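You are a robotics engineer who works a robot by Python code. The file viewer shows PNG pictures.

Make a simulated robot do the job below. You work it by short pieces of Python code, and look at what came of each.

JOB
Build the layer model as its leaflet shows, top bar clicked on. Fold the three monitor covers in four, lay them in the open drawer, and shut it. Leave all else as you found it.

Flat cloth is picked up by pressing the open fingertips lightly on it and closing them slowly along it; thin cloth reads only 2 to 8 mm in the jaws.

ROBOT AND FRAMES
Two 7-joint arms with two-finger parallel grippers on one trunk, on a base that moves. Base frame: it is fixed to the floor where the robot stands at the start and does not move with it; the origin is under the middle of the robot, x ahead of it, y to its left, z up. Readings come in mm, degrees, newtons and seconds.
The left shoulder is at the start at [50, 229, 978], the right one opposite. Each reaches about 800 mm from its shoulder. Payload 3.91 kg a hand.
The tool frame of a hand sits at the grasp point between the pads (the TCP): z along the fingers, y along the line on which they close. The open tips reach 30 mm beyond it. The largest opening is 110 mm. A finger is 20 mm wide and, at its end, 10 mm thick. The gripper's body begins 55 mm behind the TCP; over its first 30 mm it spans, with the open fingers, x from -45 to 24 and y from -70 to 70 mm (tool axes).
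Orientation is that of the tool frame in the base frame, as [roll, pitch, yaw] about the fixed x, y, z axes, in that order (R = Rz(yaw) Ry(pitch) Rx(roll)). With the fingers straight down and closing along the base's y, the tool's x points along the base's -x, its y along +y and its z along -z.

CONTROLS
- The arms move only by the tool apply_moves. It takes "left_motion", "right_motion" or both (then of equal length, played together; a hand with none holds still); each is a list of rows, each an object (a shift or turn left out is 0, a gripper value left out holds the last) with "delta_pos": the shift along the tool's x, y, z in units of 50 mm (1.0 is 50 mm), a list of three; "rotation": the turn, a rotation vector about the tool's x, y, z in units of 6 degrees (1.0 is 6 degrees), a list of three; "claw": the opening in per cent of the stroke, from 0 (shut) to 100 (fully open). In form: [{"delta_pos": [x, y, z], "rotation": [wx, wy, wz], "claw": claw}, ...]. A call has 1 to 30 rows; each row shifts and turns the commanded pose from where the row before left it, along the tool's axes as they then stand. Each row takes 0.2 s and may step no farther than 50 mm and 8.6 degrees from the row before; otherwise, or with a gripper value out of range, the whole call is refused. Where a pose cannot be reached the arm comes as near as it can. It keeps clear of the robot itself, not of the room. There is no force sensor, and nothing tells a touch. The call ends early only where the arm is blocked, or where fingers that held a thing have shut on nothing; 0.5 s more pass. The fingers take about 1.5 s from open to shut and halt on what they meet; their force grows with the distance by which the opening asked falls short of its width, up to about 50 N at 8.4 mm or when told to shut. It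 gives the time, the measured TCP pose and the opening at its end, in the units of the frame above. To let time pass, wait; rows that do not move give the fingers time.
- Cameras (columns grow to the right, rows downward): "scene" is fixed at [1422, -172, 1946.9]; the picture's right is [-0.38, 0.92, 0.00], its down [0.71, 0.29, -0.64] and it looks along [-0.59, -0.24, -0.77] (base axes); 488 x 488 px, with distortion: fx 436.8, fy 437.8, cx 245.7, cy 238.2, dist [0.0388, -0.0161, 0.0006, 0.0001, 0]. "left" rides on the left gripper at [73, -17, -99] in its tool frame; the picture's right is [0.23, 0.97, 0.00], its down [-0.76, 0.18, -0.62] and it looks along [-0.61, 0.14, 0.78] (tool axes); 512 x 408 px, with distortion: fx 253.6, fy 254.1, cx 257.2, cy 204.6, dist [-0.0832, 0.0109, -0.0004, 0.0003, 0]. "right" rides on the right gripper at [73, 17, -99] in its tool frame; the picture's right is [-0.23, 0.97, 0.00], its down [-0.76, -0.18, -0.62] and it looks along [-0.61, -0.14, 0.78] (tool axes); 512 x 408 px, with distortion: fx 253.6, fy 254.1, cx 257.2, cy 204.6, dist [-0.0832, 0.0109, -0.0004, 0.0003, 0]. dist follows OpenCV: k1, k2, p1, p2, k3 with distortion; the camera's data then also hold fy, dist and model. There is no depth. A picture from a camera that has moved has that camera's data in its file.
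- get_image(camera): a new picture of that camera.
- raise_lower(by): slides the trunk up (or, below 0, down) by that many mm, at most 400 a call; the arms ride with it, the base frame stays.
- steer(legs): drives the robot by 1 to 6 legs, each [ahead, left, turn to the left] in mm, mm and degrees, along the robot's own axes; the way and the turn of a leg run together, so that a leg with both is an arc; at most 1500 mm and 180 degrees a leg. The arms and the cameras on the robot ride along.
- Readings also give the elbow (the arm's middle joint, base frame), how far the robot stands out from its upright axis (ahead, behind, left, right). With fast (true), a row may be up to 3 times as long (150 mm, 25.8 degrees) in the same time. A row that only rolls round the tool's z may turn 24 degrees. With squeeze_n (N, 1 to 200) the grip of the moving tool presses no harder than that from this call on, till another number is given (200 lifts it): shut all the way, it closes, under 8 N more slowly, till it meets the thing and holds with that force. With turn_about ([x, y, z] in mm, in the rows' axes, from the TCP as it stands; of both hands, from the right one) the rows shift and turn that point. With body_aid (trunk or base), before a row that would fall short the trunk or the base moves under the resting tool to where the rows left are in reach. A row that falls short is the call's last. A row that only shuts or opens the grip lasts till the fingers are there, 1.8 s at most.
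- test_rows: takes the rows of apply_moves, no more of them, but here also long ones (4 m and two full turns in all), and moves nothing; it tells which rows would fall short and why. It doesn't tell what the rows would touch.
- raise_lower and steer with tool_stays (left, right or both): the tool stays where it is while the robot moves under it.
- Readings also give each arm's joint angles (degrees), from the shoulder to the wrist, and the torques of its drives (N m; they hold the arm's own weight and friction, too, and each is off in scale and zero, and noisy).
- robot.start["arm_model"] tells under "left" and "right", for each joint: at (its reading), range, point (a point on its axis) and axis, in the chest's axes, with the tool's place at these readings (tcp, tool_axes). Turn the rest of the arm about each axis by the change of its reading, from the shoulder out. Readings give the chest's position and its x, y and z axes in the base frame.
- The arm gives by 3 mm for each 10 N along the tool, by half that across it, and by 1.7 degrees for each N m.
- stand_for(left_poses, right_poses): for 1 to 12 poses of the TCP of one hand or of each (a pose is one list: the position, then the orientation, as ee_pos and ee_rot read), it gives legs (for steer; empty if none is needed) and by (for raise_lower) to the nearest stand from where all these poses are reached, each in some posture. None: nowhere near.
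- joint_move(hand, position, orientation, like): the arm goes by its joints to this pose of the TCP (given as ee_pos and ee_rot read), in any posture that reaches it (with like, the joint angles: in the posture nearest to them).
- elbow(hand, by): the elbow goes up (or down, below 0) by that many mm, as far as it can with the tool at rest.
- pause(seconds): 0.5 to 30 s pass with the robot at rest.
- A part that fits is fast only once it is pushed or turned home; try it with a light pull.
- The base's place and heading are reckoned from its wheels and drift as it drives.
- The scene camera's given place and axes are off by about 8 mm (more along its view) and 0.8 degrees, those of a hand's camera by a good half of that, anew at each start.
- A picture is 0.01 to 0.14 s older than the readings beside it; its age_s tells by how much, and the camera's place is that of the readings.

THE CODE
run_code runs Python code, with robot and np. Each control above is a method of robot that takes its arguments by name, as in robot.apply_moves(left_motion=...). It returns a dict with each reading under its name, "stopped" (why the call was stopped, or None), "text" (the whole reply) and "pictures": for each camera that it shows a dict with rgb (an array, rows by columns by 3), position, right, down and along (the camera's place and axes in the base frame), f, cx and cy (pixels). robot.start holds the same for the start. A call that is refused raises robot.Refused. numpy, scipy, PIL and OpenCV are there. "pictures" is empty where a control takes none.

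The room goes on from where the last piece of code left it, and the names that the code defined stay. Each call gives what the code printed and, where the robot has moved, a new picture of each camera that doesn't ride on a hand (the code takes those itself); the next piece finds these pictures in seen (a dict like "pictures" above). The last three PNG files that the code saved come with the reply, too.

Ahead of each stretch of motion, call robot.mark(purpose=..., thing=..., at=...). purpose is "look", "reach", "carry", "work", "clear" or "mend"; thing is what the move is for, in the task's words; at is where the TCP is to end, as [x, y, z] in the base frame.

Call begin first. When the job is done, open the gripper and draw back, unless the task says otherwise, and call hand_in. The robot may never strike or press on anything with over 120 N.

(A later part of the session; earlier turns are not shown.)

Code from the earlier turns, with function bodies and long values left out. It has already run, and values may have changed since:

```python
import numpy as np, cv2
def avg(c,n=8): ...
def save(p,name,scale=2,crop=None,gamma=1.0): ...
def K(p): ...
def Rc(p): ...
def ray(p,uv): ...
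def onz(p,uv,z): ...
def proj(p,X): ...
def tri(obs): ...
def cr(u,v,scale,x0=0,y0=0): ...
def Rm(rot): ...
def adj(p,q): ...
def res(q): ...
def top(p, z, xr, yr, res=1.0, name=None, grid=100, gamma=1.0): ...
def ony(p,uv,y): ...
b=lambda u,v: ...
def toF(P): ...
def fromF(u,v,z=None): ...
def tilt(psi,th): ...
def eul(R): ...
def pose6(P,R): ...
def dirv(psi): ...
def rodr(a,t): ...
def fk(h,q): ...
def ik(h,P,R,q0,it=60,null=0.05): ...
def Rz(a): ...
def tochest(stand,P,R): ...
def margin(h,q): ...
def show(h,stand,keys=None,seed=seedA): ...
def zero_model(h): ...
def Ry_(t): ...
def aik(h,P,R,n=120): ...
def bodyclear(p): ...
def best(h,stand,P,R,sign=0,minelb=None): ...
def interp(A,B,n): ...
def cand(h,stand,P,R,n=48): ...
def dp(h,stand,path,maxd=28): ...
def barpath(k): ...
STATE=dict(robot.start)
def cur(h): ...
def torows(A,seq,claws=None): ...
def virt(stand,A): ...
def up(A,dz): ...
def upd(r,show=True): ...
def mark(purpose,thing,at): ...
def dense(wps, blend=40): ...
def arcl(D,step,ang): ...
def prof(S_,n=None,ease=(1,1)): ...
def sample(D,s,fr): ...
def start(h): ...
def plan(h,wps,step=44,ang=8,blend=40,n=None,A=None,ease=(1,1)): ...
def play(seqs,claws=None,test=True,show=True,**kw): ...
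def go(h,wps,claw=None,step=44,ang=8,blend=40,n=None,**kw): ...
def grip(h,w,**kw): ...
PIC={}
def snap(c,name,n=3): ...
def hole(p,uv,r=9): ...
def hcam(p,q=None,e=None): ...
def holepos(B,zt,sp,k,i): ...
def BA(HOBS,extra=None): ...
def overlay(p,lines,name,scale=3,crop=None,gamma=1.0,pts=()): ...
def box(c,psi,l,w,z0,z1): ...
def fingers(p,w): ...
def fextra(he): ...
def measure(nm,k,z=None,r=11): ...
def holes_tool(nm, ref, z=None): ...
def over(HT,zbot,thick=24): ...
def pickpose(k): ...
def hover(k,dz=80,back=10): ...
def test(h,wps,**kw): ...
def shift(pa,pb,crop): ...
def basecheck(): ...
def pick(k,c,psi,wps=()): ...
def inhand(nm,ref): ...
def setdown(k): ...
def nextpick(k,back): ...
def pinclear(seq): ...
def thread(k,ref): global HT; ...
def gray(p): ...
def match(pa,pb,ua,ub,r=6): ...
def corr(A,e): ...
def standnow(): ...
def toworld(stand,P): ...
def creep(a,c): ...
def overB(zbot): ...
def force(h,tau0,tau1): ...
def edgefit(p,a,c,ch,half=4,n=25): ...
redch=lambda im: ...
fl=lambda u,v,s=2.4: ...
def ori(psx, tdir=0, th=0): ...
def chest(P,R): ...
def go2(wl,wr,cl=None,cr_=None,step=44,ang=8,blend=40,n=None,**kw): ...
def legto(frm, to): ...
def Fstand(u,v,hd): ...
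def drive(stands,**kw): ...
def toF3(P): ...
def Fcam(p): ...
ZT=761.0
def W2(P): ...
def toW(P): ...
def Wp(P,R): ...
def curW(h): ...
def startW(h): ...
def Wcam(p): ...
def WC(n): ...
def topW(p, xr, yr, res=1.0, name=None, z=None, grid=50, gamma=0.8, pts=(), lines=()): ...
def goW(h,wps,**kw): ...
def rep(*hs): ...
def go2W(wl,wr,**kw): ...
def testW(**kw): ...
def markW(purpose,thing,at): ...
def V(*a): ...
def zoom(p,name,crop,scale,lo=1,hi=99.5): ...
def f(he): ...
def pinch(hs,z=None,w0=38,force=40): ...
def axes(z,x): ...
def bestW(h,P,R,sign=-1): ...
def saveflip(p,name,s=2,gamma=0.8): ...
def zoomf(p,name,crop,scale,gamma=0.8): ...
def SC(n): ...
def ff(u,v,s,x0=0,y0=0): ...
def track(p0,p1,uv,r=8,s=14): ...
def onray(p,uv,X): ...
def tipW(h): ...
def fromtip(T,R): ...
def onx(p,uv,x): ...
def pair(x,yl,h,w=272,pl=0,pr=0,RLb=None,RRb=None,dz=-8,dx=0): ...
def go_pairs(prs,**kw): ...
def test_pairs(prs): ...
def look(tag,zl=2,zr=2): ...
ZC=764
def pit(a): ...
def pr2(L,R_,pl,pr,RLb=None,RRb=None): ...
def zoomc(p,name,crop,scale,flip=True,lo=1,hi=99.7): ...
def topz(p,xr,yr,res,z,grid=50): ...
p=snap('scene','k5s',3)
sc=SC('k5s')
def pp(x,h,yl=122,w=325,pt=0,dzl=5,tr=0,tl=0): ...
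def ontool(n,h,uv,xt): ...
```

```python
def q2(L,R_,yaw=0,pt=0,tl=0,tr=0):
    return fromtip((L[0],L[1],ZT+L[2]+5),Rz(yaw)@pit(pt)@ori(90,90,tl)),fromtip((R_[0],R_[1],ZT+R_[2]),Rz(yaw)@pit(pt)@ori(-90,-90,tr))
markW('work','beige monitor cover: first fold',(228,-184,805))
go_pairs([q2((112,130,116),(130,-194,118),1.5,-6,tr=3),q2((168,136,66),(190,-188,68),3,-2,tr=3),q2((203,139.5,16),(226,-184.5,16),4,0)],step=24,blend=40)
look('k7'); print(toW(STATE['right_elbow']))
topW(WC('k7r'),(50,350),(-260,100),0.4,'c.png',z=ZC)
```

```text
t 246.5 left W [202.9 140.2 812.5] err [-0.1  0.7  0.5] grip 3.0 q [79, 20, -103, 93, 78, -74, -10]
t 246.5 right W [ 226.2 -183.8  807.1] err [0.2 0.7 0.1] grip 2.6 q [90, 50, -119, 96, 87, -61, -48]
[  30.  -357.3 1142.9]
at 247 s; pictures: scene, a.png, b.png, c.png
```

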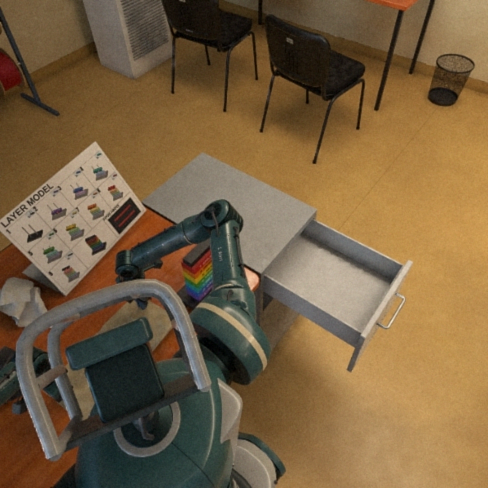

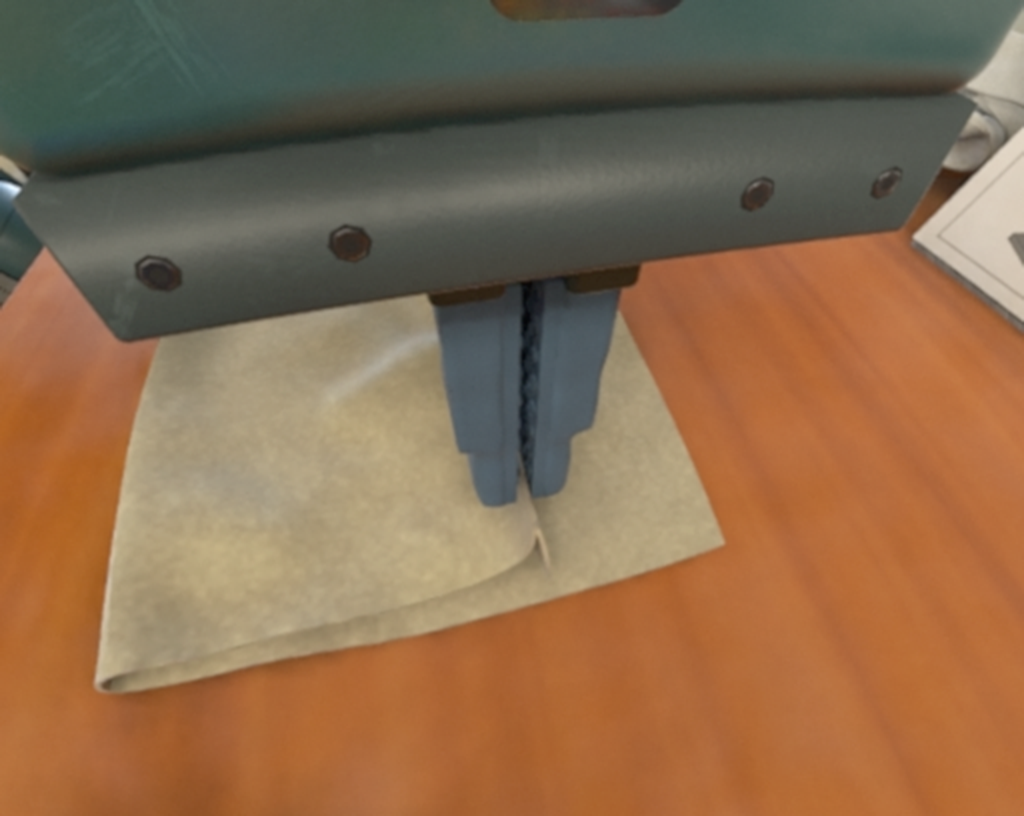

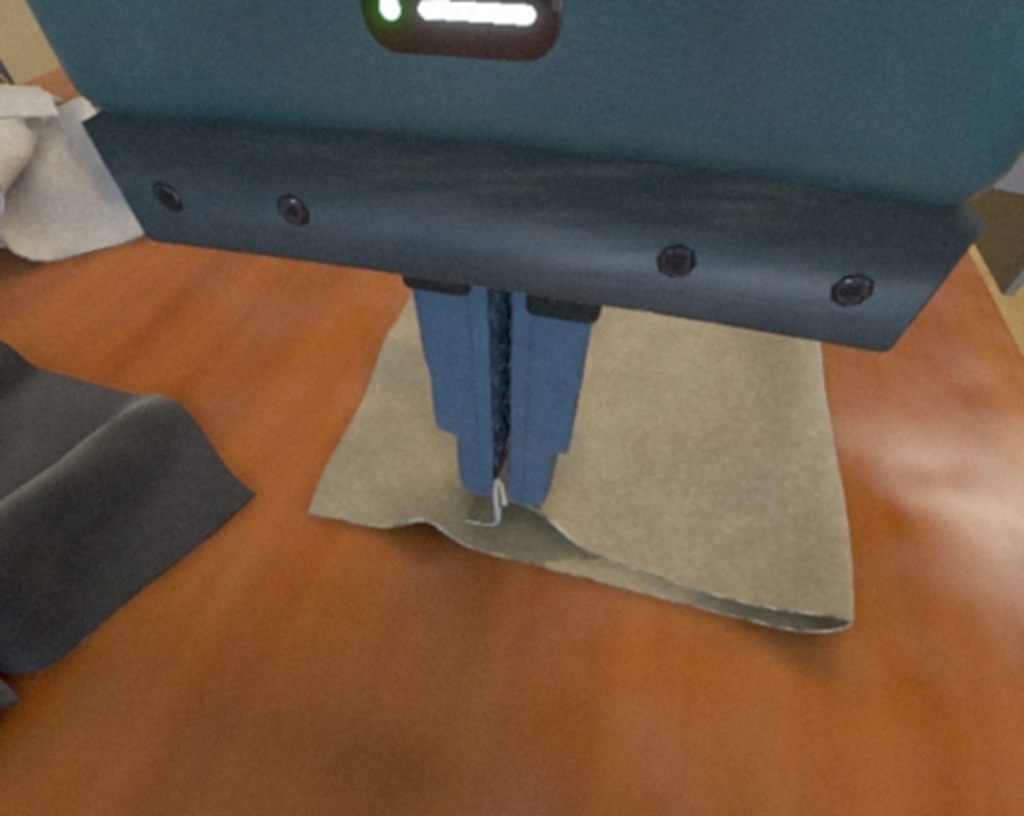

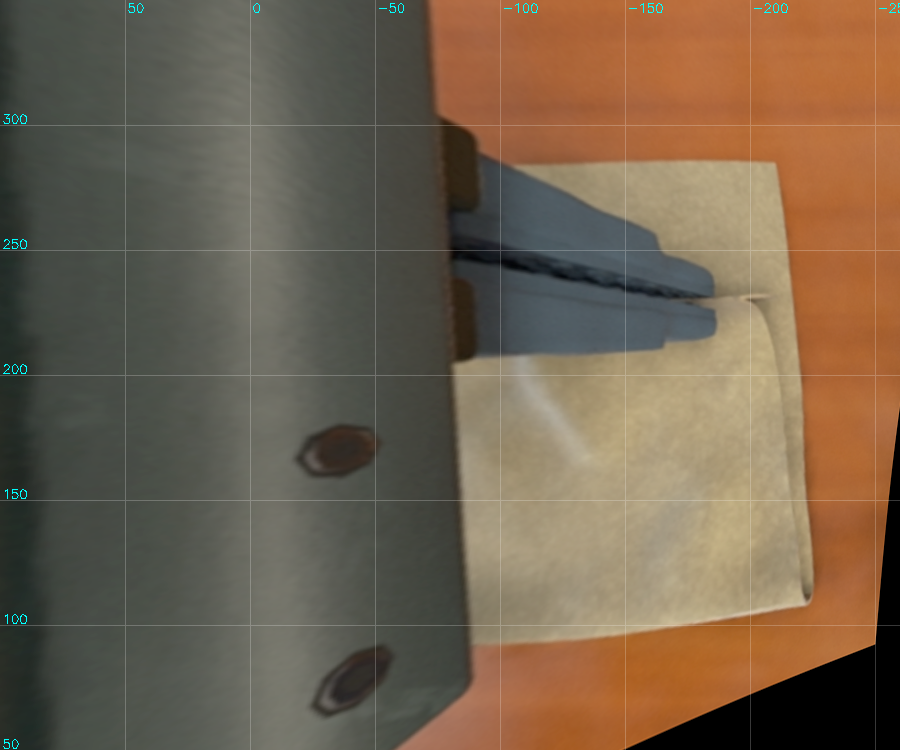

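```python
go_pairs([q2((210,140.5,13),(235,-184.5,13),4,0),q2((208,140.5,2.5),(230,-185,1.5),4,0)],step=10,blend=4,n=4)
look('k8')
```

```text
t 247.6 left W [208.7 140.5 801.3] err [ 0.7 -0.   2.8] grip 3.0 q [79, 19, -104, 91, 78, -72, -11]
t 247.6 right W [ 229.9 -184.1  793.4] err [-0.1  0.9  0.9] grip 2.6 q [90, 48, -122, 94, 88, -59, -48]
at 248 s; pictures: scene, a.png, b.png, c.png
```

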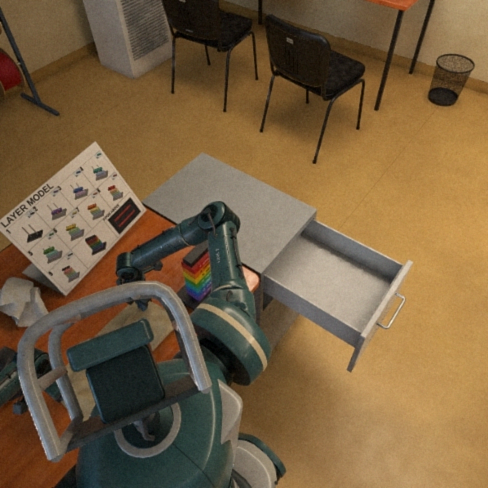

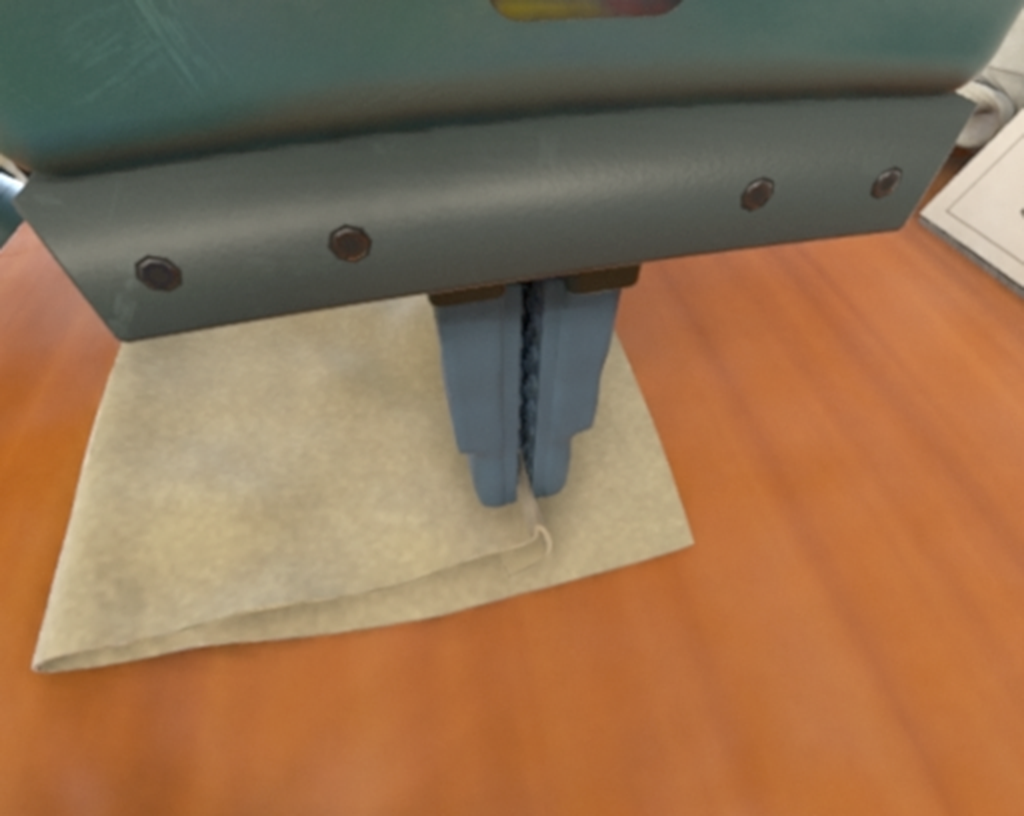

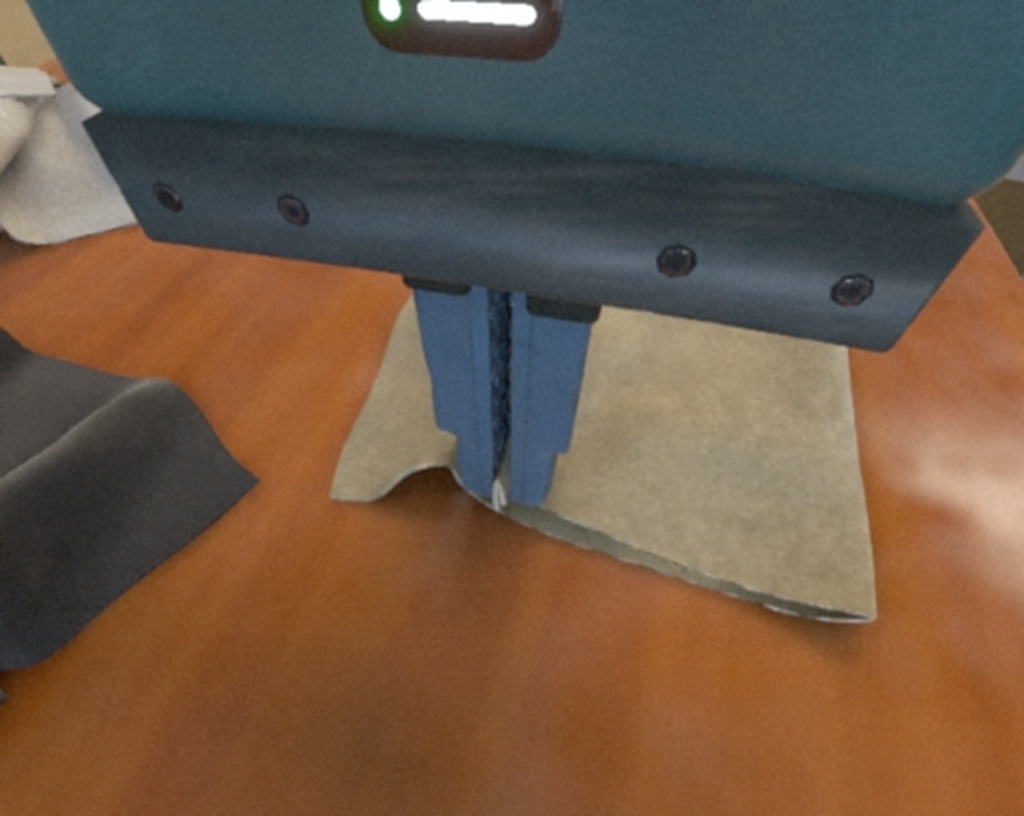

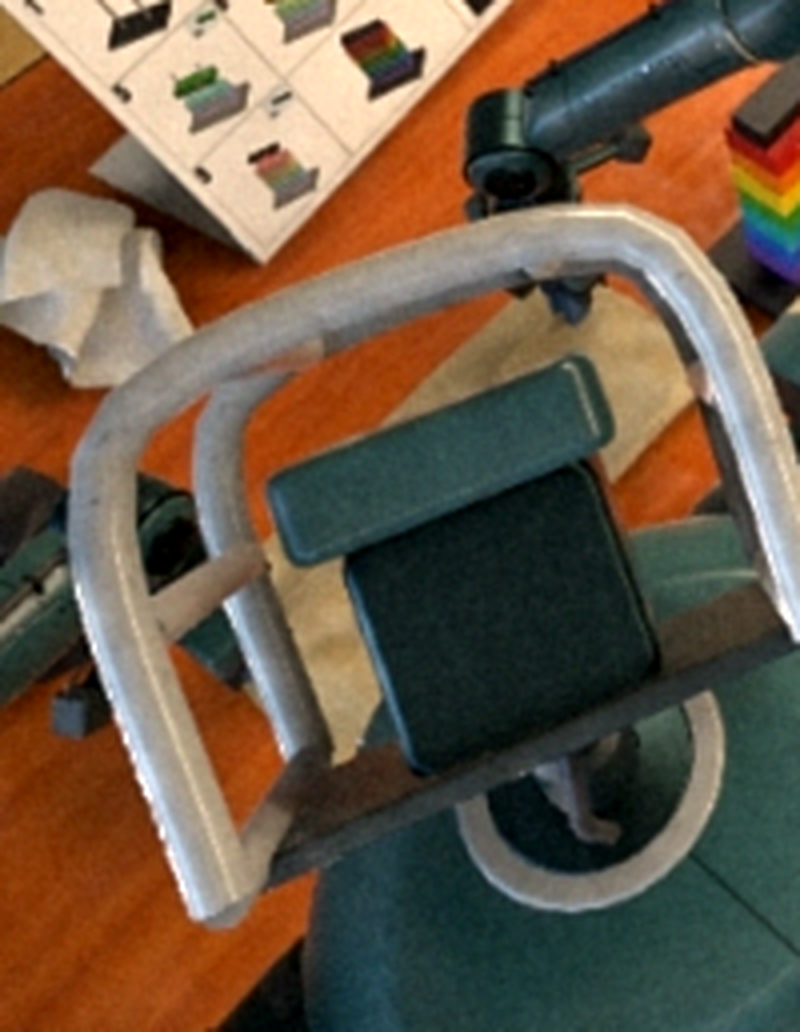

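```python
zoomf(PIC['k8r'],'a.png',(215,215,360,320),7,0.9); zoomf(PIC['k8l'],'b.png',(155,195,310,290),6,0.9)
for uv in [(693,544),(35,668),(550,550),(510,575)]: print(uv,onz(WC('k8r'),ff(*uv,2),ZC).round())
for uv in [(331,497),(875,618)]: print(uv,onz(WC('k8l'),ff(*uv,2),ZC).round())
```

```text
(693, 544) [ 273. -214.  764.]
(35, 668) [ 105. -221.  764.]
(550, 550) [ 235. -209.  764.]
(510, 575) [ 224. -214.  764.]
(331, 497) [259. 161. 764.]
(875, 618) [102. 152. 764.]
at 248 s; pictures: a.png, b.png
```

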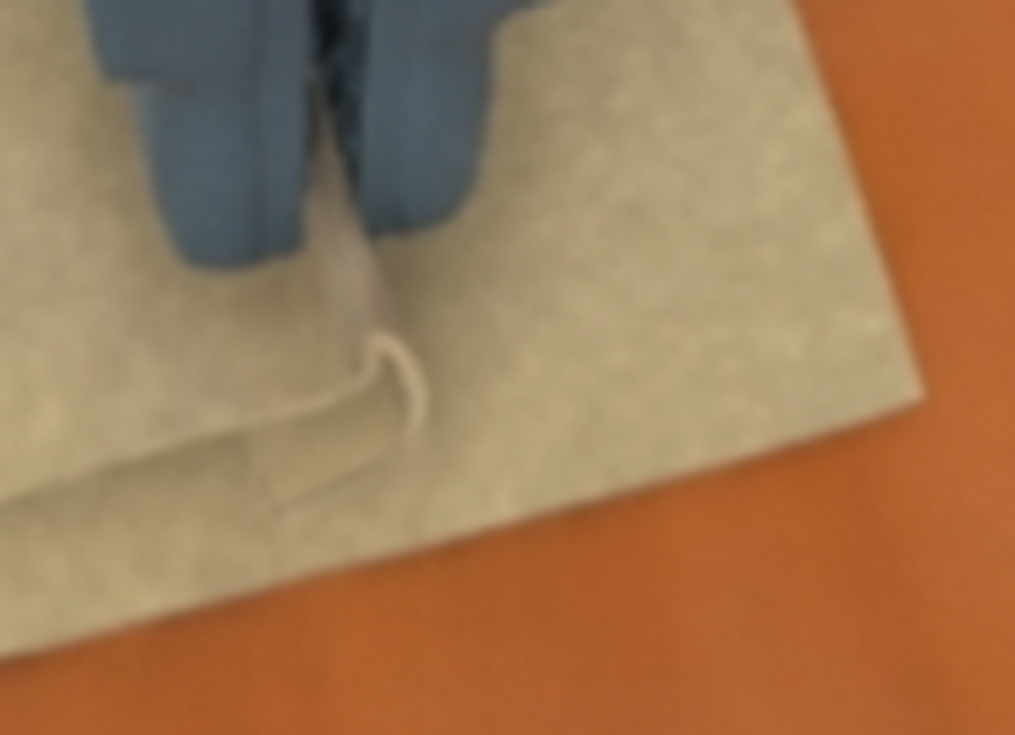

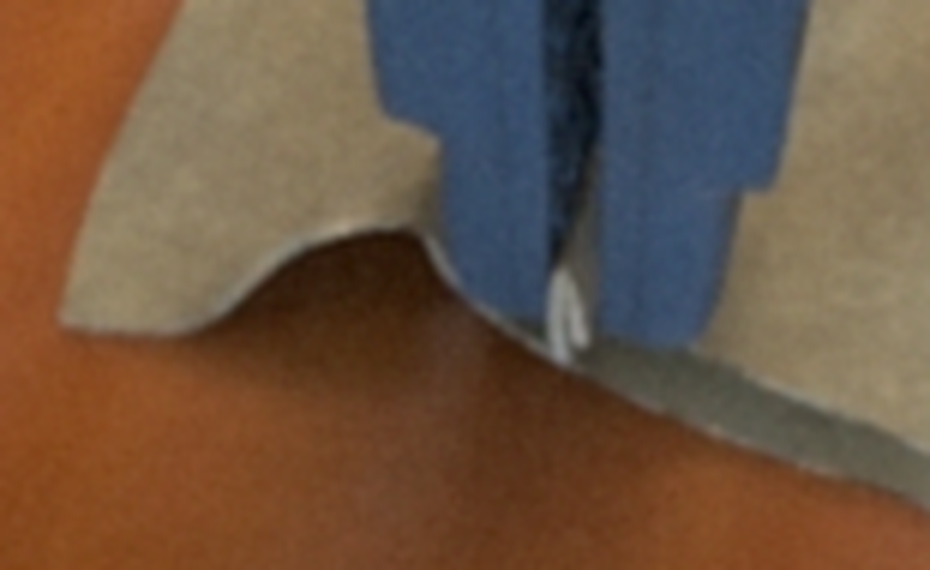

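```python
markW('mend','beige monitor cover: free the tucked hem',(226,-186,793))
Rr=lambda pt:Rz(4)@pit(pt)@ori(-90)
goW('right',[fromtip((231,-185.5,ZT+19),Rr(8)),fromtip((231,-186,ZT+20),Rr(32)),fromtip((227,-186.5,ZT+9),Rr(32))],step=12,ang=8,blend=4)
p=snap('right','k9r',2); zoomf(p,'a.png',(215,215,360,320),7,0.9)
```

```text
t 249.7 right W [ 210.9 -187.2  796. ] err [-0.2  0.4  0.6] grip 2.6 q [83, 64, -121, 117, 30, -46, -11]
at 250 s; pictures: scene, a.png
```

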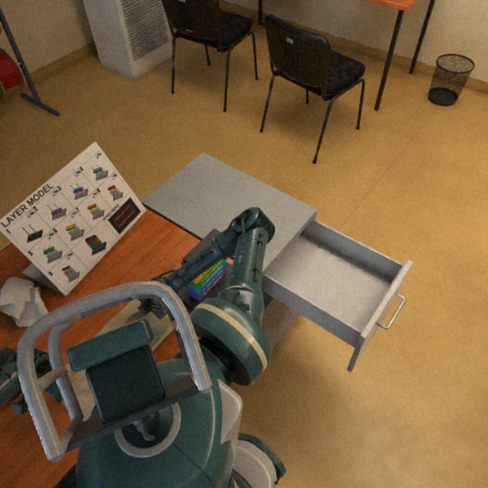

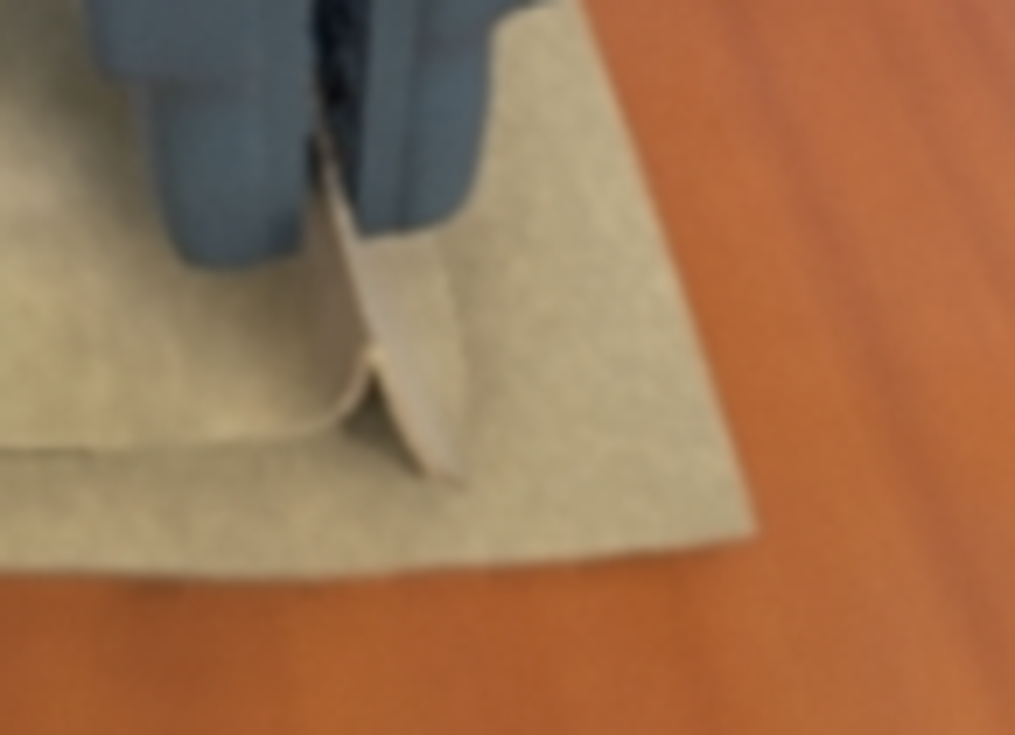

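```python
p=snap('scene','k9s',3); zoom(p,'a.png',(120,190,280,330),6); zoom(PIC['k8s'],'b.png',(120,190,280,330),6)
print(toW(STATE['right_elbow']),WC('k9r')['position'])
for uv in [(205,292),(196,296),(215,280)]: print(track(PIC['k8s'],p,uv,r=6,s=5))
```

```text
[ -34.6 -402.6 1118.9] [ 148.4 -265.8  868.5]
(array([205, 292]), 0.753601610660553)
(array([196, 296]), 0.9562637209892273)
(array([219, 276]), 0.46118906140327454)
at 250 s; pictures: a.png, b.png
```

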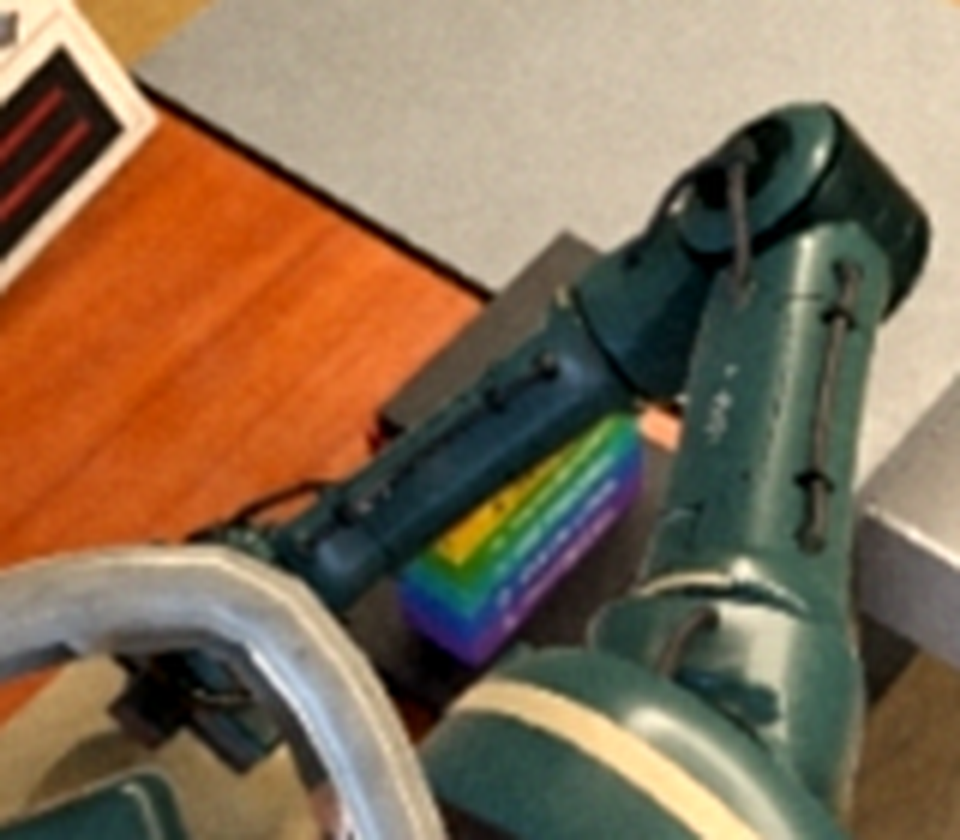

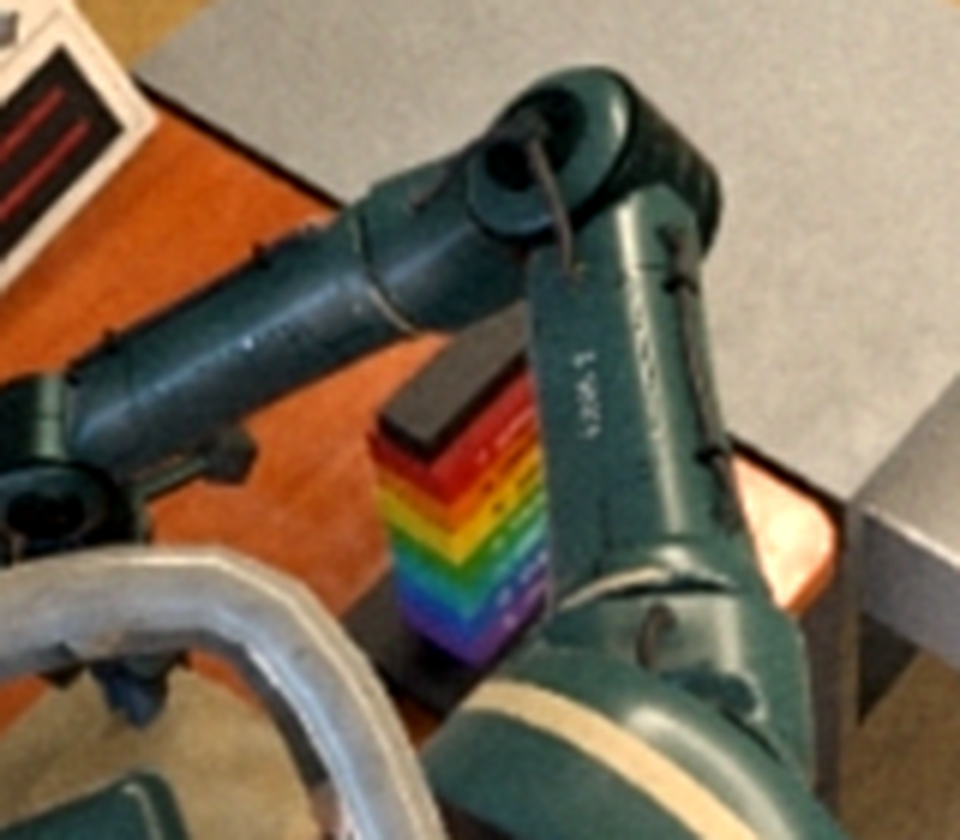

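```python
goW('right',[fromtip((223,-187,ZT+2),Rr(0))],step=12,ang=8)
markW('clear','beige monitor cover: let go of the first fold',(247,-185,850))
op=[12,20,28,36,44,50,50]; fw=[(o-2.6)/2 for o in op]; d4=dirv(4)
L0=V(208,140.5,ZT+9.6); R0=V(223,-187,ZT+1.9)
sl=[Wp(*fromtip(L0+d4*f*1.1,Rz(4)@ori(90))) for f in fw]; sr=[Wp(*fromtip(R0+d4*f,Rr(0))) for f in fw]
for dz in (8,25,50):
    sl.append(Wp(*fromtip(L0+d4*fw[-1]*1.1+V(0,0,dz),Rz(4)@ori(90)))); sr.append(Wp(*fromtip(R0+d4*fw[-1]+V(0,0,dz),Rr(0))))
play({'left':sl,'right':sr},{'left':[o*1.1 for o in op]+[55]*3,'right':op+[50]*3},show=False); rep('left','right')
look('k10')
```

```text
t 251.3 right W [ 222.7 -186.8  793.2] err [-0.3  0.2  0.2] grip 2.6 q [88, 50, -119, 95, 86, -60, -48]
t 253.8 left W [234.8 143.2 850.9] err [0.8 0.9 0.3] grip 55.1 q [82, 20, -100, 88, 83, -77, -16]
t 253.8 right W [ 246.7 -184.8  843.5] err [0.1 0.5 0.6] grip 50.0 q [93, 50, -116, 93, 91, -66, -52]
at 254 s; pictures: scene, a.png, b.png, c.png
```

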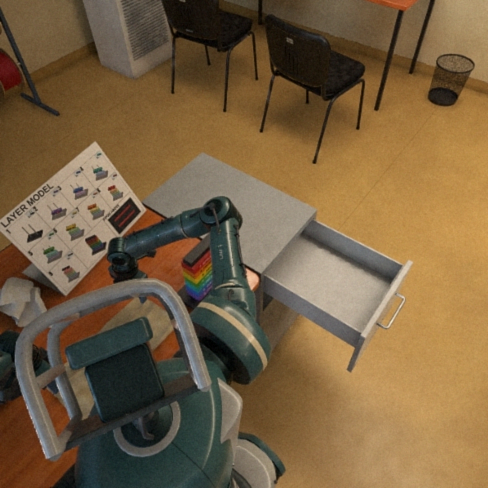

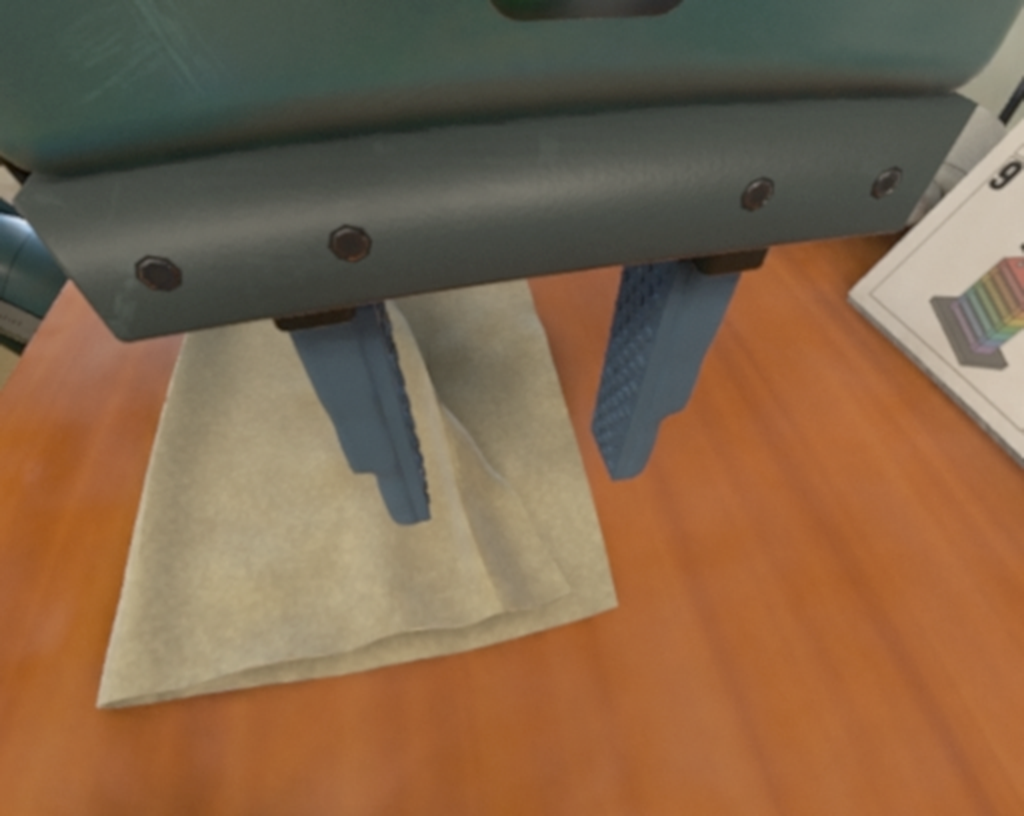

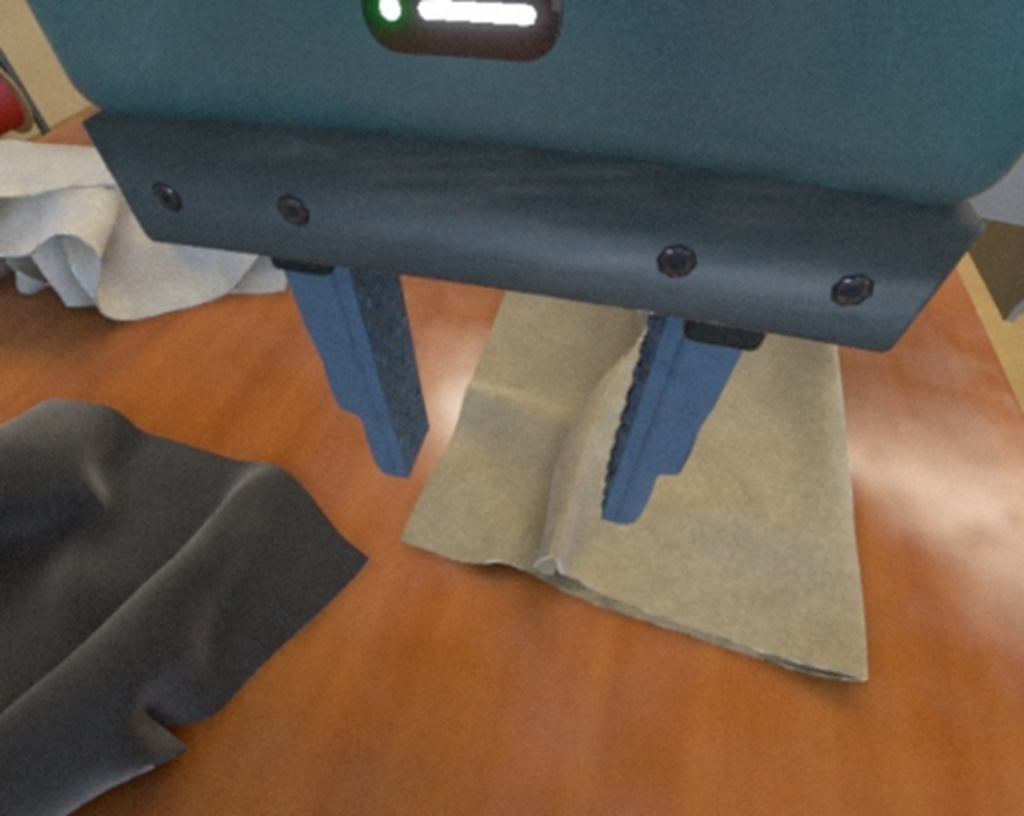

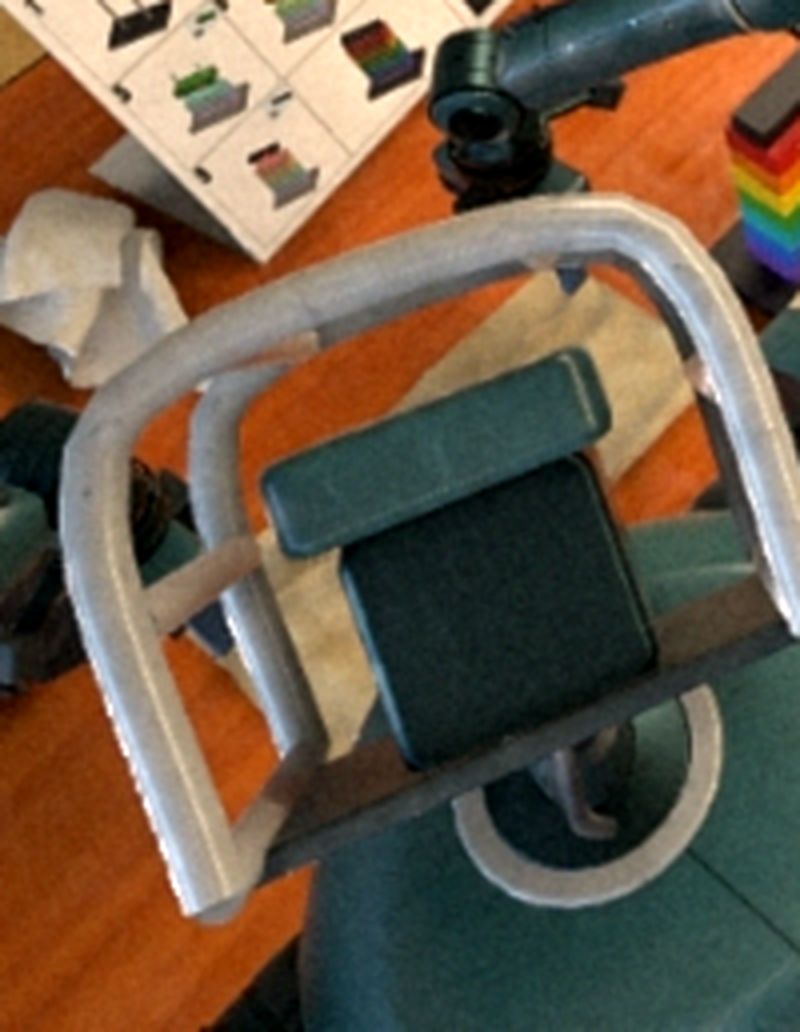

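```python
topW(WC('k10r'),(70,310),(-240,60),0.3,'a.png',z=ZC+5,gamma=1.1); topW(WC('k10l'),(70,310),(-110,190),0.3,'b.png',z=ZC+5,gamma=1.1)
zoomf(PIC['k10l'],'c.png',(190,140,340,310),6,1.2)
```

```text
at 254 s; pictures: a.png, b.png, c.png
```

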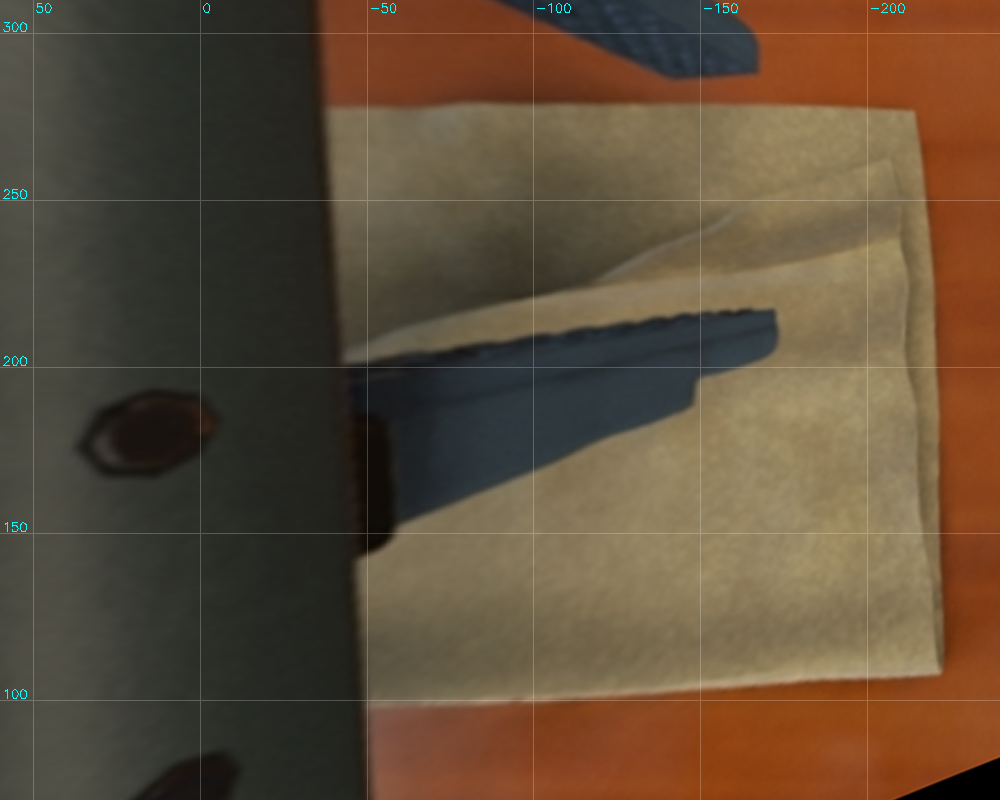

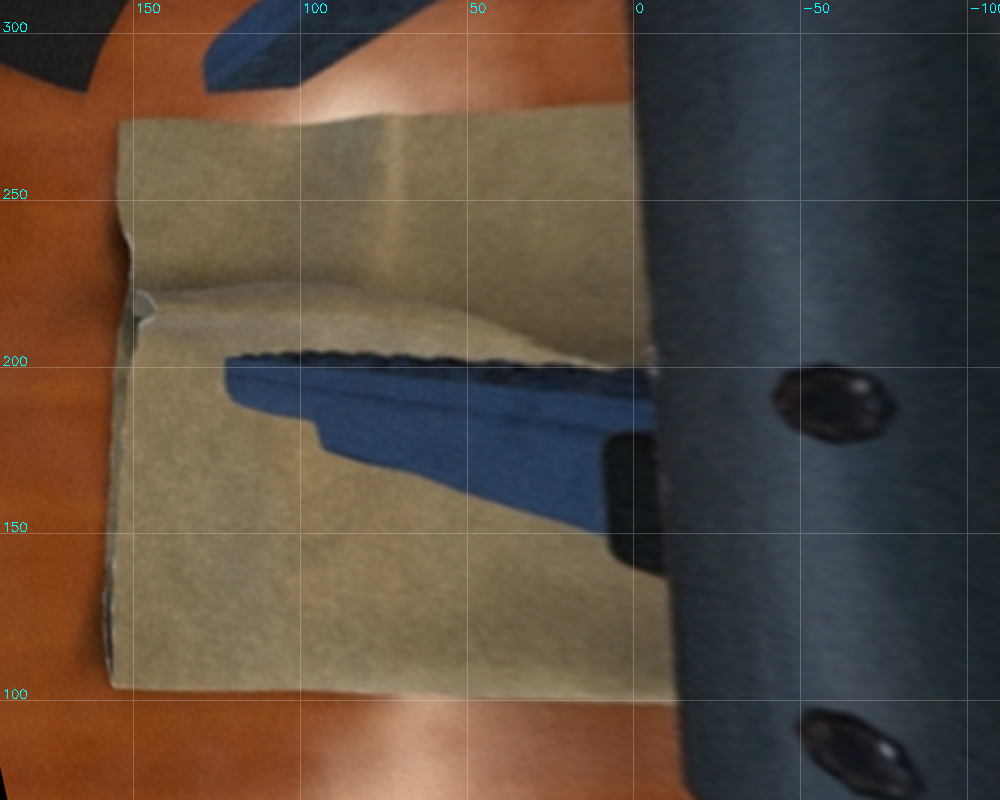

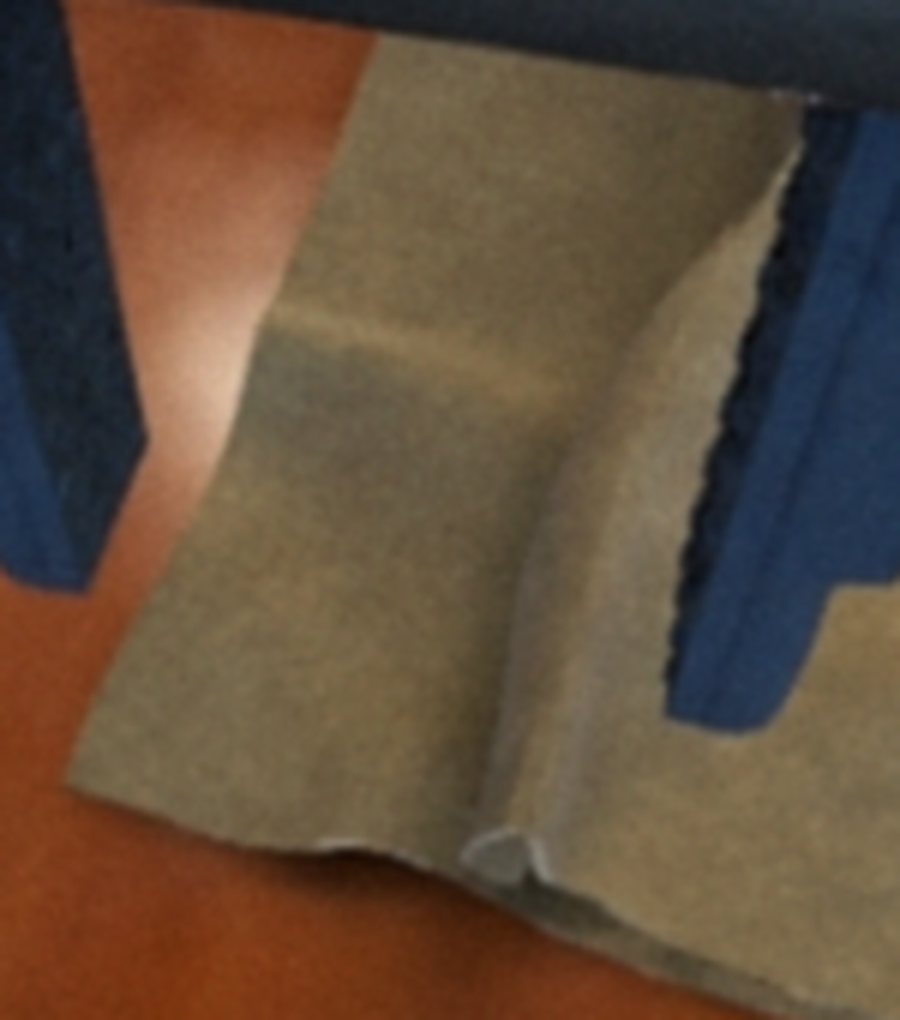

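```python
print({k:v for k,v in STATE.items() if k not in('pictures','text')})
for j in robot.start['arm_model']['right']['joints'] if isinstance(robot.start['arm_model']['right'],dict) and 'joints' in robot.start['arm_model']['right'] else []: print(j)
al=25; e=dirv(al); n_=dirv(al+90); C0=V(175,5,0)
def lay(s,h,half=139):
    c=C0+e*(87+45-s)
    return fromtip(c+n_*half+V(0,0,ZT+h+5),ori(al)),fromtip(c-n_*half+V(0,0,ZT+h),ori(al+180))
pl=[(V(150,135,850),ori(40)),(V(117,128,800),ori(0))]; pr=[(V(160,-186,845),ori(-140)),(V(121,-190,793),ori(180))]
path=[lay(0,205),lay(5,160),lay(60,140),lay(110,110),lay(155,70),lay(190,30),lay(205,3)]
print(testW(left=pl+[a for a,_ in path],right=pr+[b_ for _,b_ in path]))
print(bestW('left',*pl[-1]),bestW('right',*pr[-1]))
for (a,b_) in path: print(a[0].round(),bestW('left',*a),b_[0].round(),bestW('right',*b_))
a=fromtip(C0+e*58+V(0,0,ZT+7),ori(al,al+180,8)); b_=fromtip(C0-e*58+V(0,0,ZT+2),ori(al+180,al,8))
print(bestW('left',*a),bestW('right',*b_))
print(testW(left=[(a[0]+V(0,60,60),a[1]),a],right=[(b_[0]+V(0,-60,60),b_[1]),b_]))
```

```text
{'stopped': None, 'time': 253.8, 'left_ee_pos': [1266.1, -819.2, 850.9], 'left_ee_rot': [-179.8, 0.2, -7.2], 'left_grip_width': 55.1, 'left_joint angles': [82.3, 19.7, -100.0, 88.0, 83.2, -77.1, -15.9], 'left_joint torques': [19.17, 0.18, 7.81, 1.02, -0.01, -0.15, -0.19], 'left_elbow': [1551.9, -756.1, 1110.3], 'right_ee_pos': [942.0, -767.2, 843.5], 'right_ee_rot': [-180.0, 0.1, 172.8], 'right_grip_width': 50.0, 'right_joint angles': [92.9, 49.7, -116.0, 93.3, 90.7, -66.1, -51.5], 'right_joint torques': [13.32, -0.42, 5.72, -0.06, 0.07, -0.13, -0.02], 'right_elbow': [816.0, -522.9, 1154.8], 'trunk travel left (down, up)': [-371.0, 132.0], 'robot x, y, heading': [1309.5, -353.5, -101.7], 'stands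 out': [540.0, 300.0, 380.0, 520.0], 'chest position': [1313.2, -354.6, 1152.8], 'chest axes': [[-0.2007, -0.9797, -0.0002], [0.9797, -0.2007, 0.0], [0.0, -0.0001, 1.0]], 'arm_model': {'left': {'at': [88.4, 28.19, -81.24, 106.61, 91.02, -98.28, 78.42], 'range': [[-66.0, 170.0], [-23.0, 147.0], [-147.0, 147.0], [2.0, 144.0], [-164.0, 164.0], [-115.0, 115.0], [-172.0, 172.0]], 'point': [[50.0, 164.6, 0.0], [50.0, 229.0, 0.0], [131.9, 272.9, -2.3], [332.5, 358.0, -4.9], [371.3, 269.0, 8.9], [412.0, 71.2, 37.6], [411.9, 71.3, -17.4]], 'axis': [[0.0, -1.0, 0.0], [0.028, 0.0, 0.9996], [-0.881, -0.4724, 0.0247], [0.0443, -0.1343, -0.99], [-0.1995, 0.9698, -0.1405], [-0.9795, -0.2013, 0.0015], [0.0022, -0.0032, 1.0]], 'slides': [False, False, False, False, False, False, False], 'tcp': [411.6, 71.8, -152.4], 'tool_axes': [[-1.0, -0.0005, 0.0022], [-0.0005, 1.0, 0.0032], [-0.0022, 0.0032, -1.0]]}, 'right': {'at': [33.36, 69.92, -33.47, 136.51, 79.24, -103.46, 56.6], 'range': [[-66.0, 170.0], [-23.0, 147.0], [-147.0, 147.0], [2.0, 144.0], [-164.0, 164.0], [-115.0, 115.0], [-172.0, 172.0]], 'point': [[50.0, -164.6, 0.0], [50.0, -229.0, 0.0], [67.6, -316.3, -26.7], [128.2, -516.4, -88.4], [196.7, -448.6, -70.3], [306.6, -283.0, -24.2], [306.5, -283.5, -79.2]], 'axis': [[0.0, -1.0, 0.0], [-0.8353, 0.0, -0.5499], [0.1888, -0.9392, -0.2868], [0.0298, -0.2865, 0.9576], [0.5386, 0.8117, 0.226], [0.8328, -0.5535, 0.0035], [-0.0009, -0.0077, -1.0]], 'slides': [False, False, False, False, False, False, False], 'tcp': [306.4, -284.5, -214.2], 'tool_axes': [[-1.0, 0.0037, 0.0009], [0.0037, 1.0, -0.0077], [-0.0009, -0.0077, -1.0]]}}, "right joints allow a turn about the tool's z of": [220.0, -120.0], 'taken': '', 'stopped in row 8 (right hand)': 'the held thing left the tool; the commanded pose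 is now the measured one', 'stopped in leg 1': "the robot was blocked (the scanner: something stands in the base's way); the commanded pose is now the measured one", "left joints allow a turn about the tool's z of": [150.0, -190.0]}
every row is in reach
(36, [72, 21, -102, 108, 68, -79, -89]) (27, [86, 64, -120, 117, 71, -62, 58])
[ 236.  187. 1001.] (37, [111, 26, -110, 96, 108, -78, -90]) [353. -65. 996.] (28, [108, 21, -118, 63, 115, -79, 11])
[231. 185. 956.] (38, [104, 26, -109, 97, 101, -76, -88]) [349. -67. 951.] (29, [102, 22, -116, 66, 110, -76, 13])
[182. 161. 936.] (38, [100, 26, -107, 106, 96, -76, -76]) [299. -91. 931.] (38, [98, 34, -109, 83, 99, -77, 22])
[136. 140. 906.] (31, [87, 25, -98, 113, 84, -83, -66]) [ 254. -112.  901.] (39, [94, 43, -107, 95, 92, -76, 27])
[ 95. 121. 866.] (28, [75, 21, -95, 116, 73, -87, -59]) [ 213. -131.  861.] (40, [86, 50, -104, 104, 84, -74, 30])
[ 64. 106. 826.] (28, [70, 18, -98, 116, 66, -86, -54]) [ 181. -145.  821.] (36, [84, 53, -109, 108, 78, -69, 32])
[ 50. 100. 799.] (29, [65, 17, -100, 115, 61, -86, -53]) [ 168. -152.  794.] (35, [79, 55, -109, 109, 74, -66, 33])
(22, [69, -1, -89, 61, 79, -81, -92]) (24, [85, 36, -120, 120, 60, -61, 69])
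every row is in reach
at 254 s; pictures: scene
```

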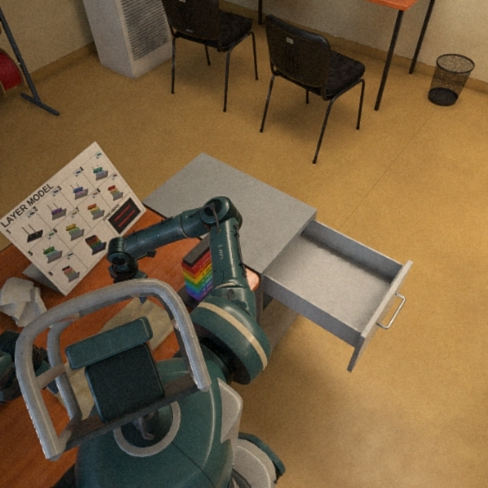

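```python
markW('mend','beige monitor cover: take the fold by its ends to drop the tuck out',(121,-190,793))
go2W([(V(170,136,852),ori(45)),(V(117,128,818),ori(0))],[(V(180,-186,846),ori(-135)),(V(121,-190,812),ori(180))],cl=42,cr_=42,step=30,ang=8,blend=30)
look('m1')
def tipsW(h,w):
    P,R=curW(h); return [P+R@V(sx,sy,30) for sx in(-10,10) for sy in (-w/2,w/2)]
def flat(pts,z): return [V(q[0],q[1],z) for q in pts]
topW(WC('m1l'),(70,190),(80,200),0.2,'b.png',z=ZC+3,pts=tipsW('left',42),grid=20)
topW(WC('m1r'),(70,290),(-260,-80),0.25,'c.png',z=ZC+3,pts=tipsW('right',42),grid=20)
```

```text
t 257.0 left W [116.6 127.8 818.3] err [-0.4 -0.2  0.3] grip 43.7 q [83, 19, -110, 110, 76, -72, -86]
t 257.0 right W [ 121.1 -189.3  812.1] err [0.1 0.7 0.1] grip 41.1 q [92, 64, -123, 120, 74, -63, 58]
at 257 s; pictures: scene, a.png, b.png, c.png
```

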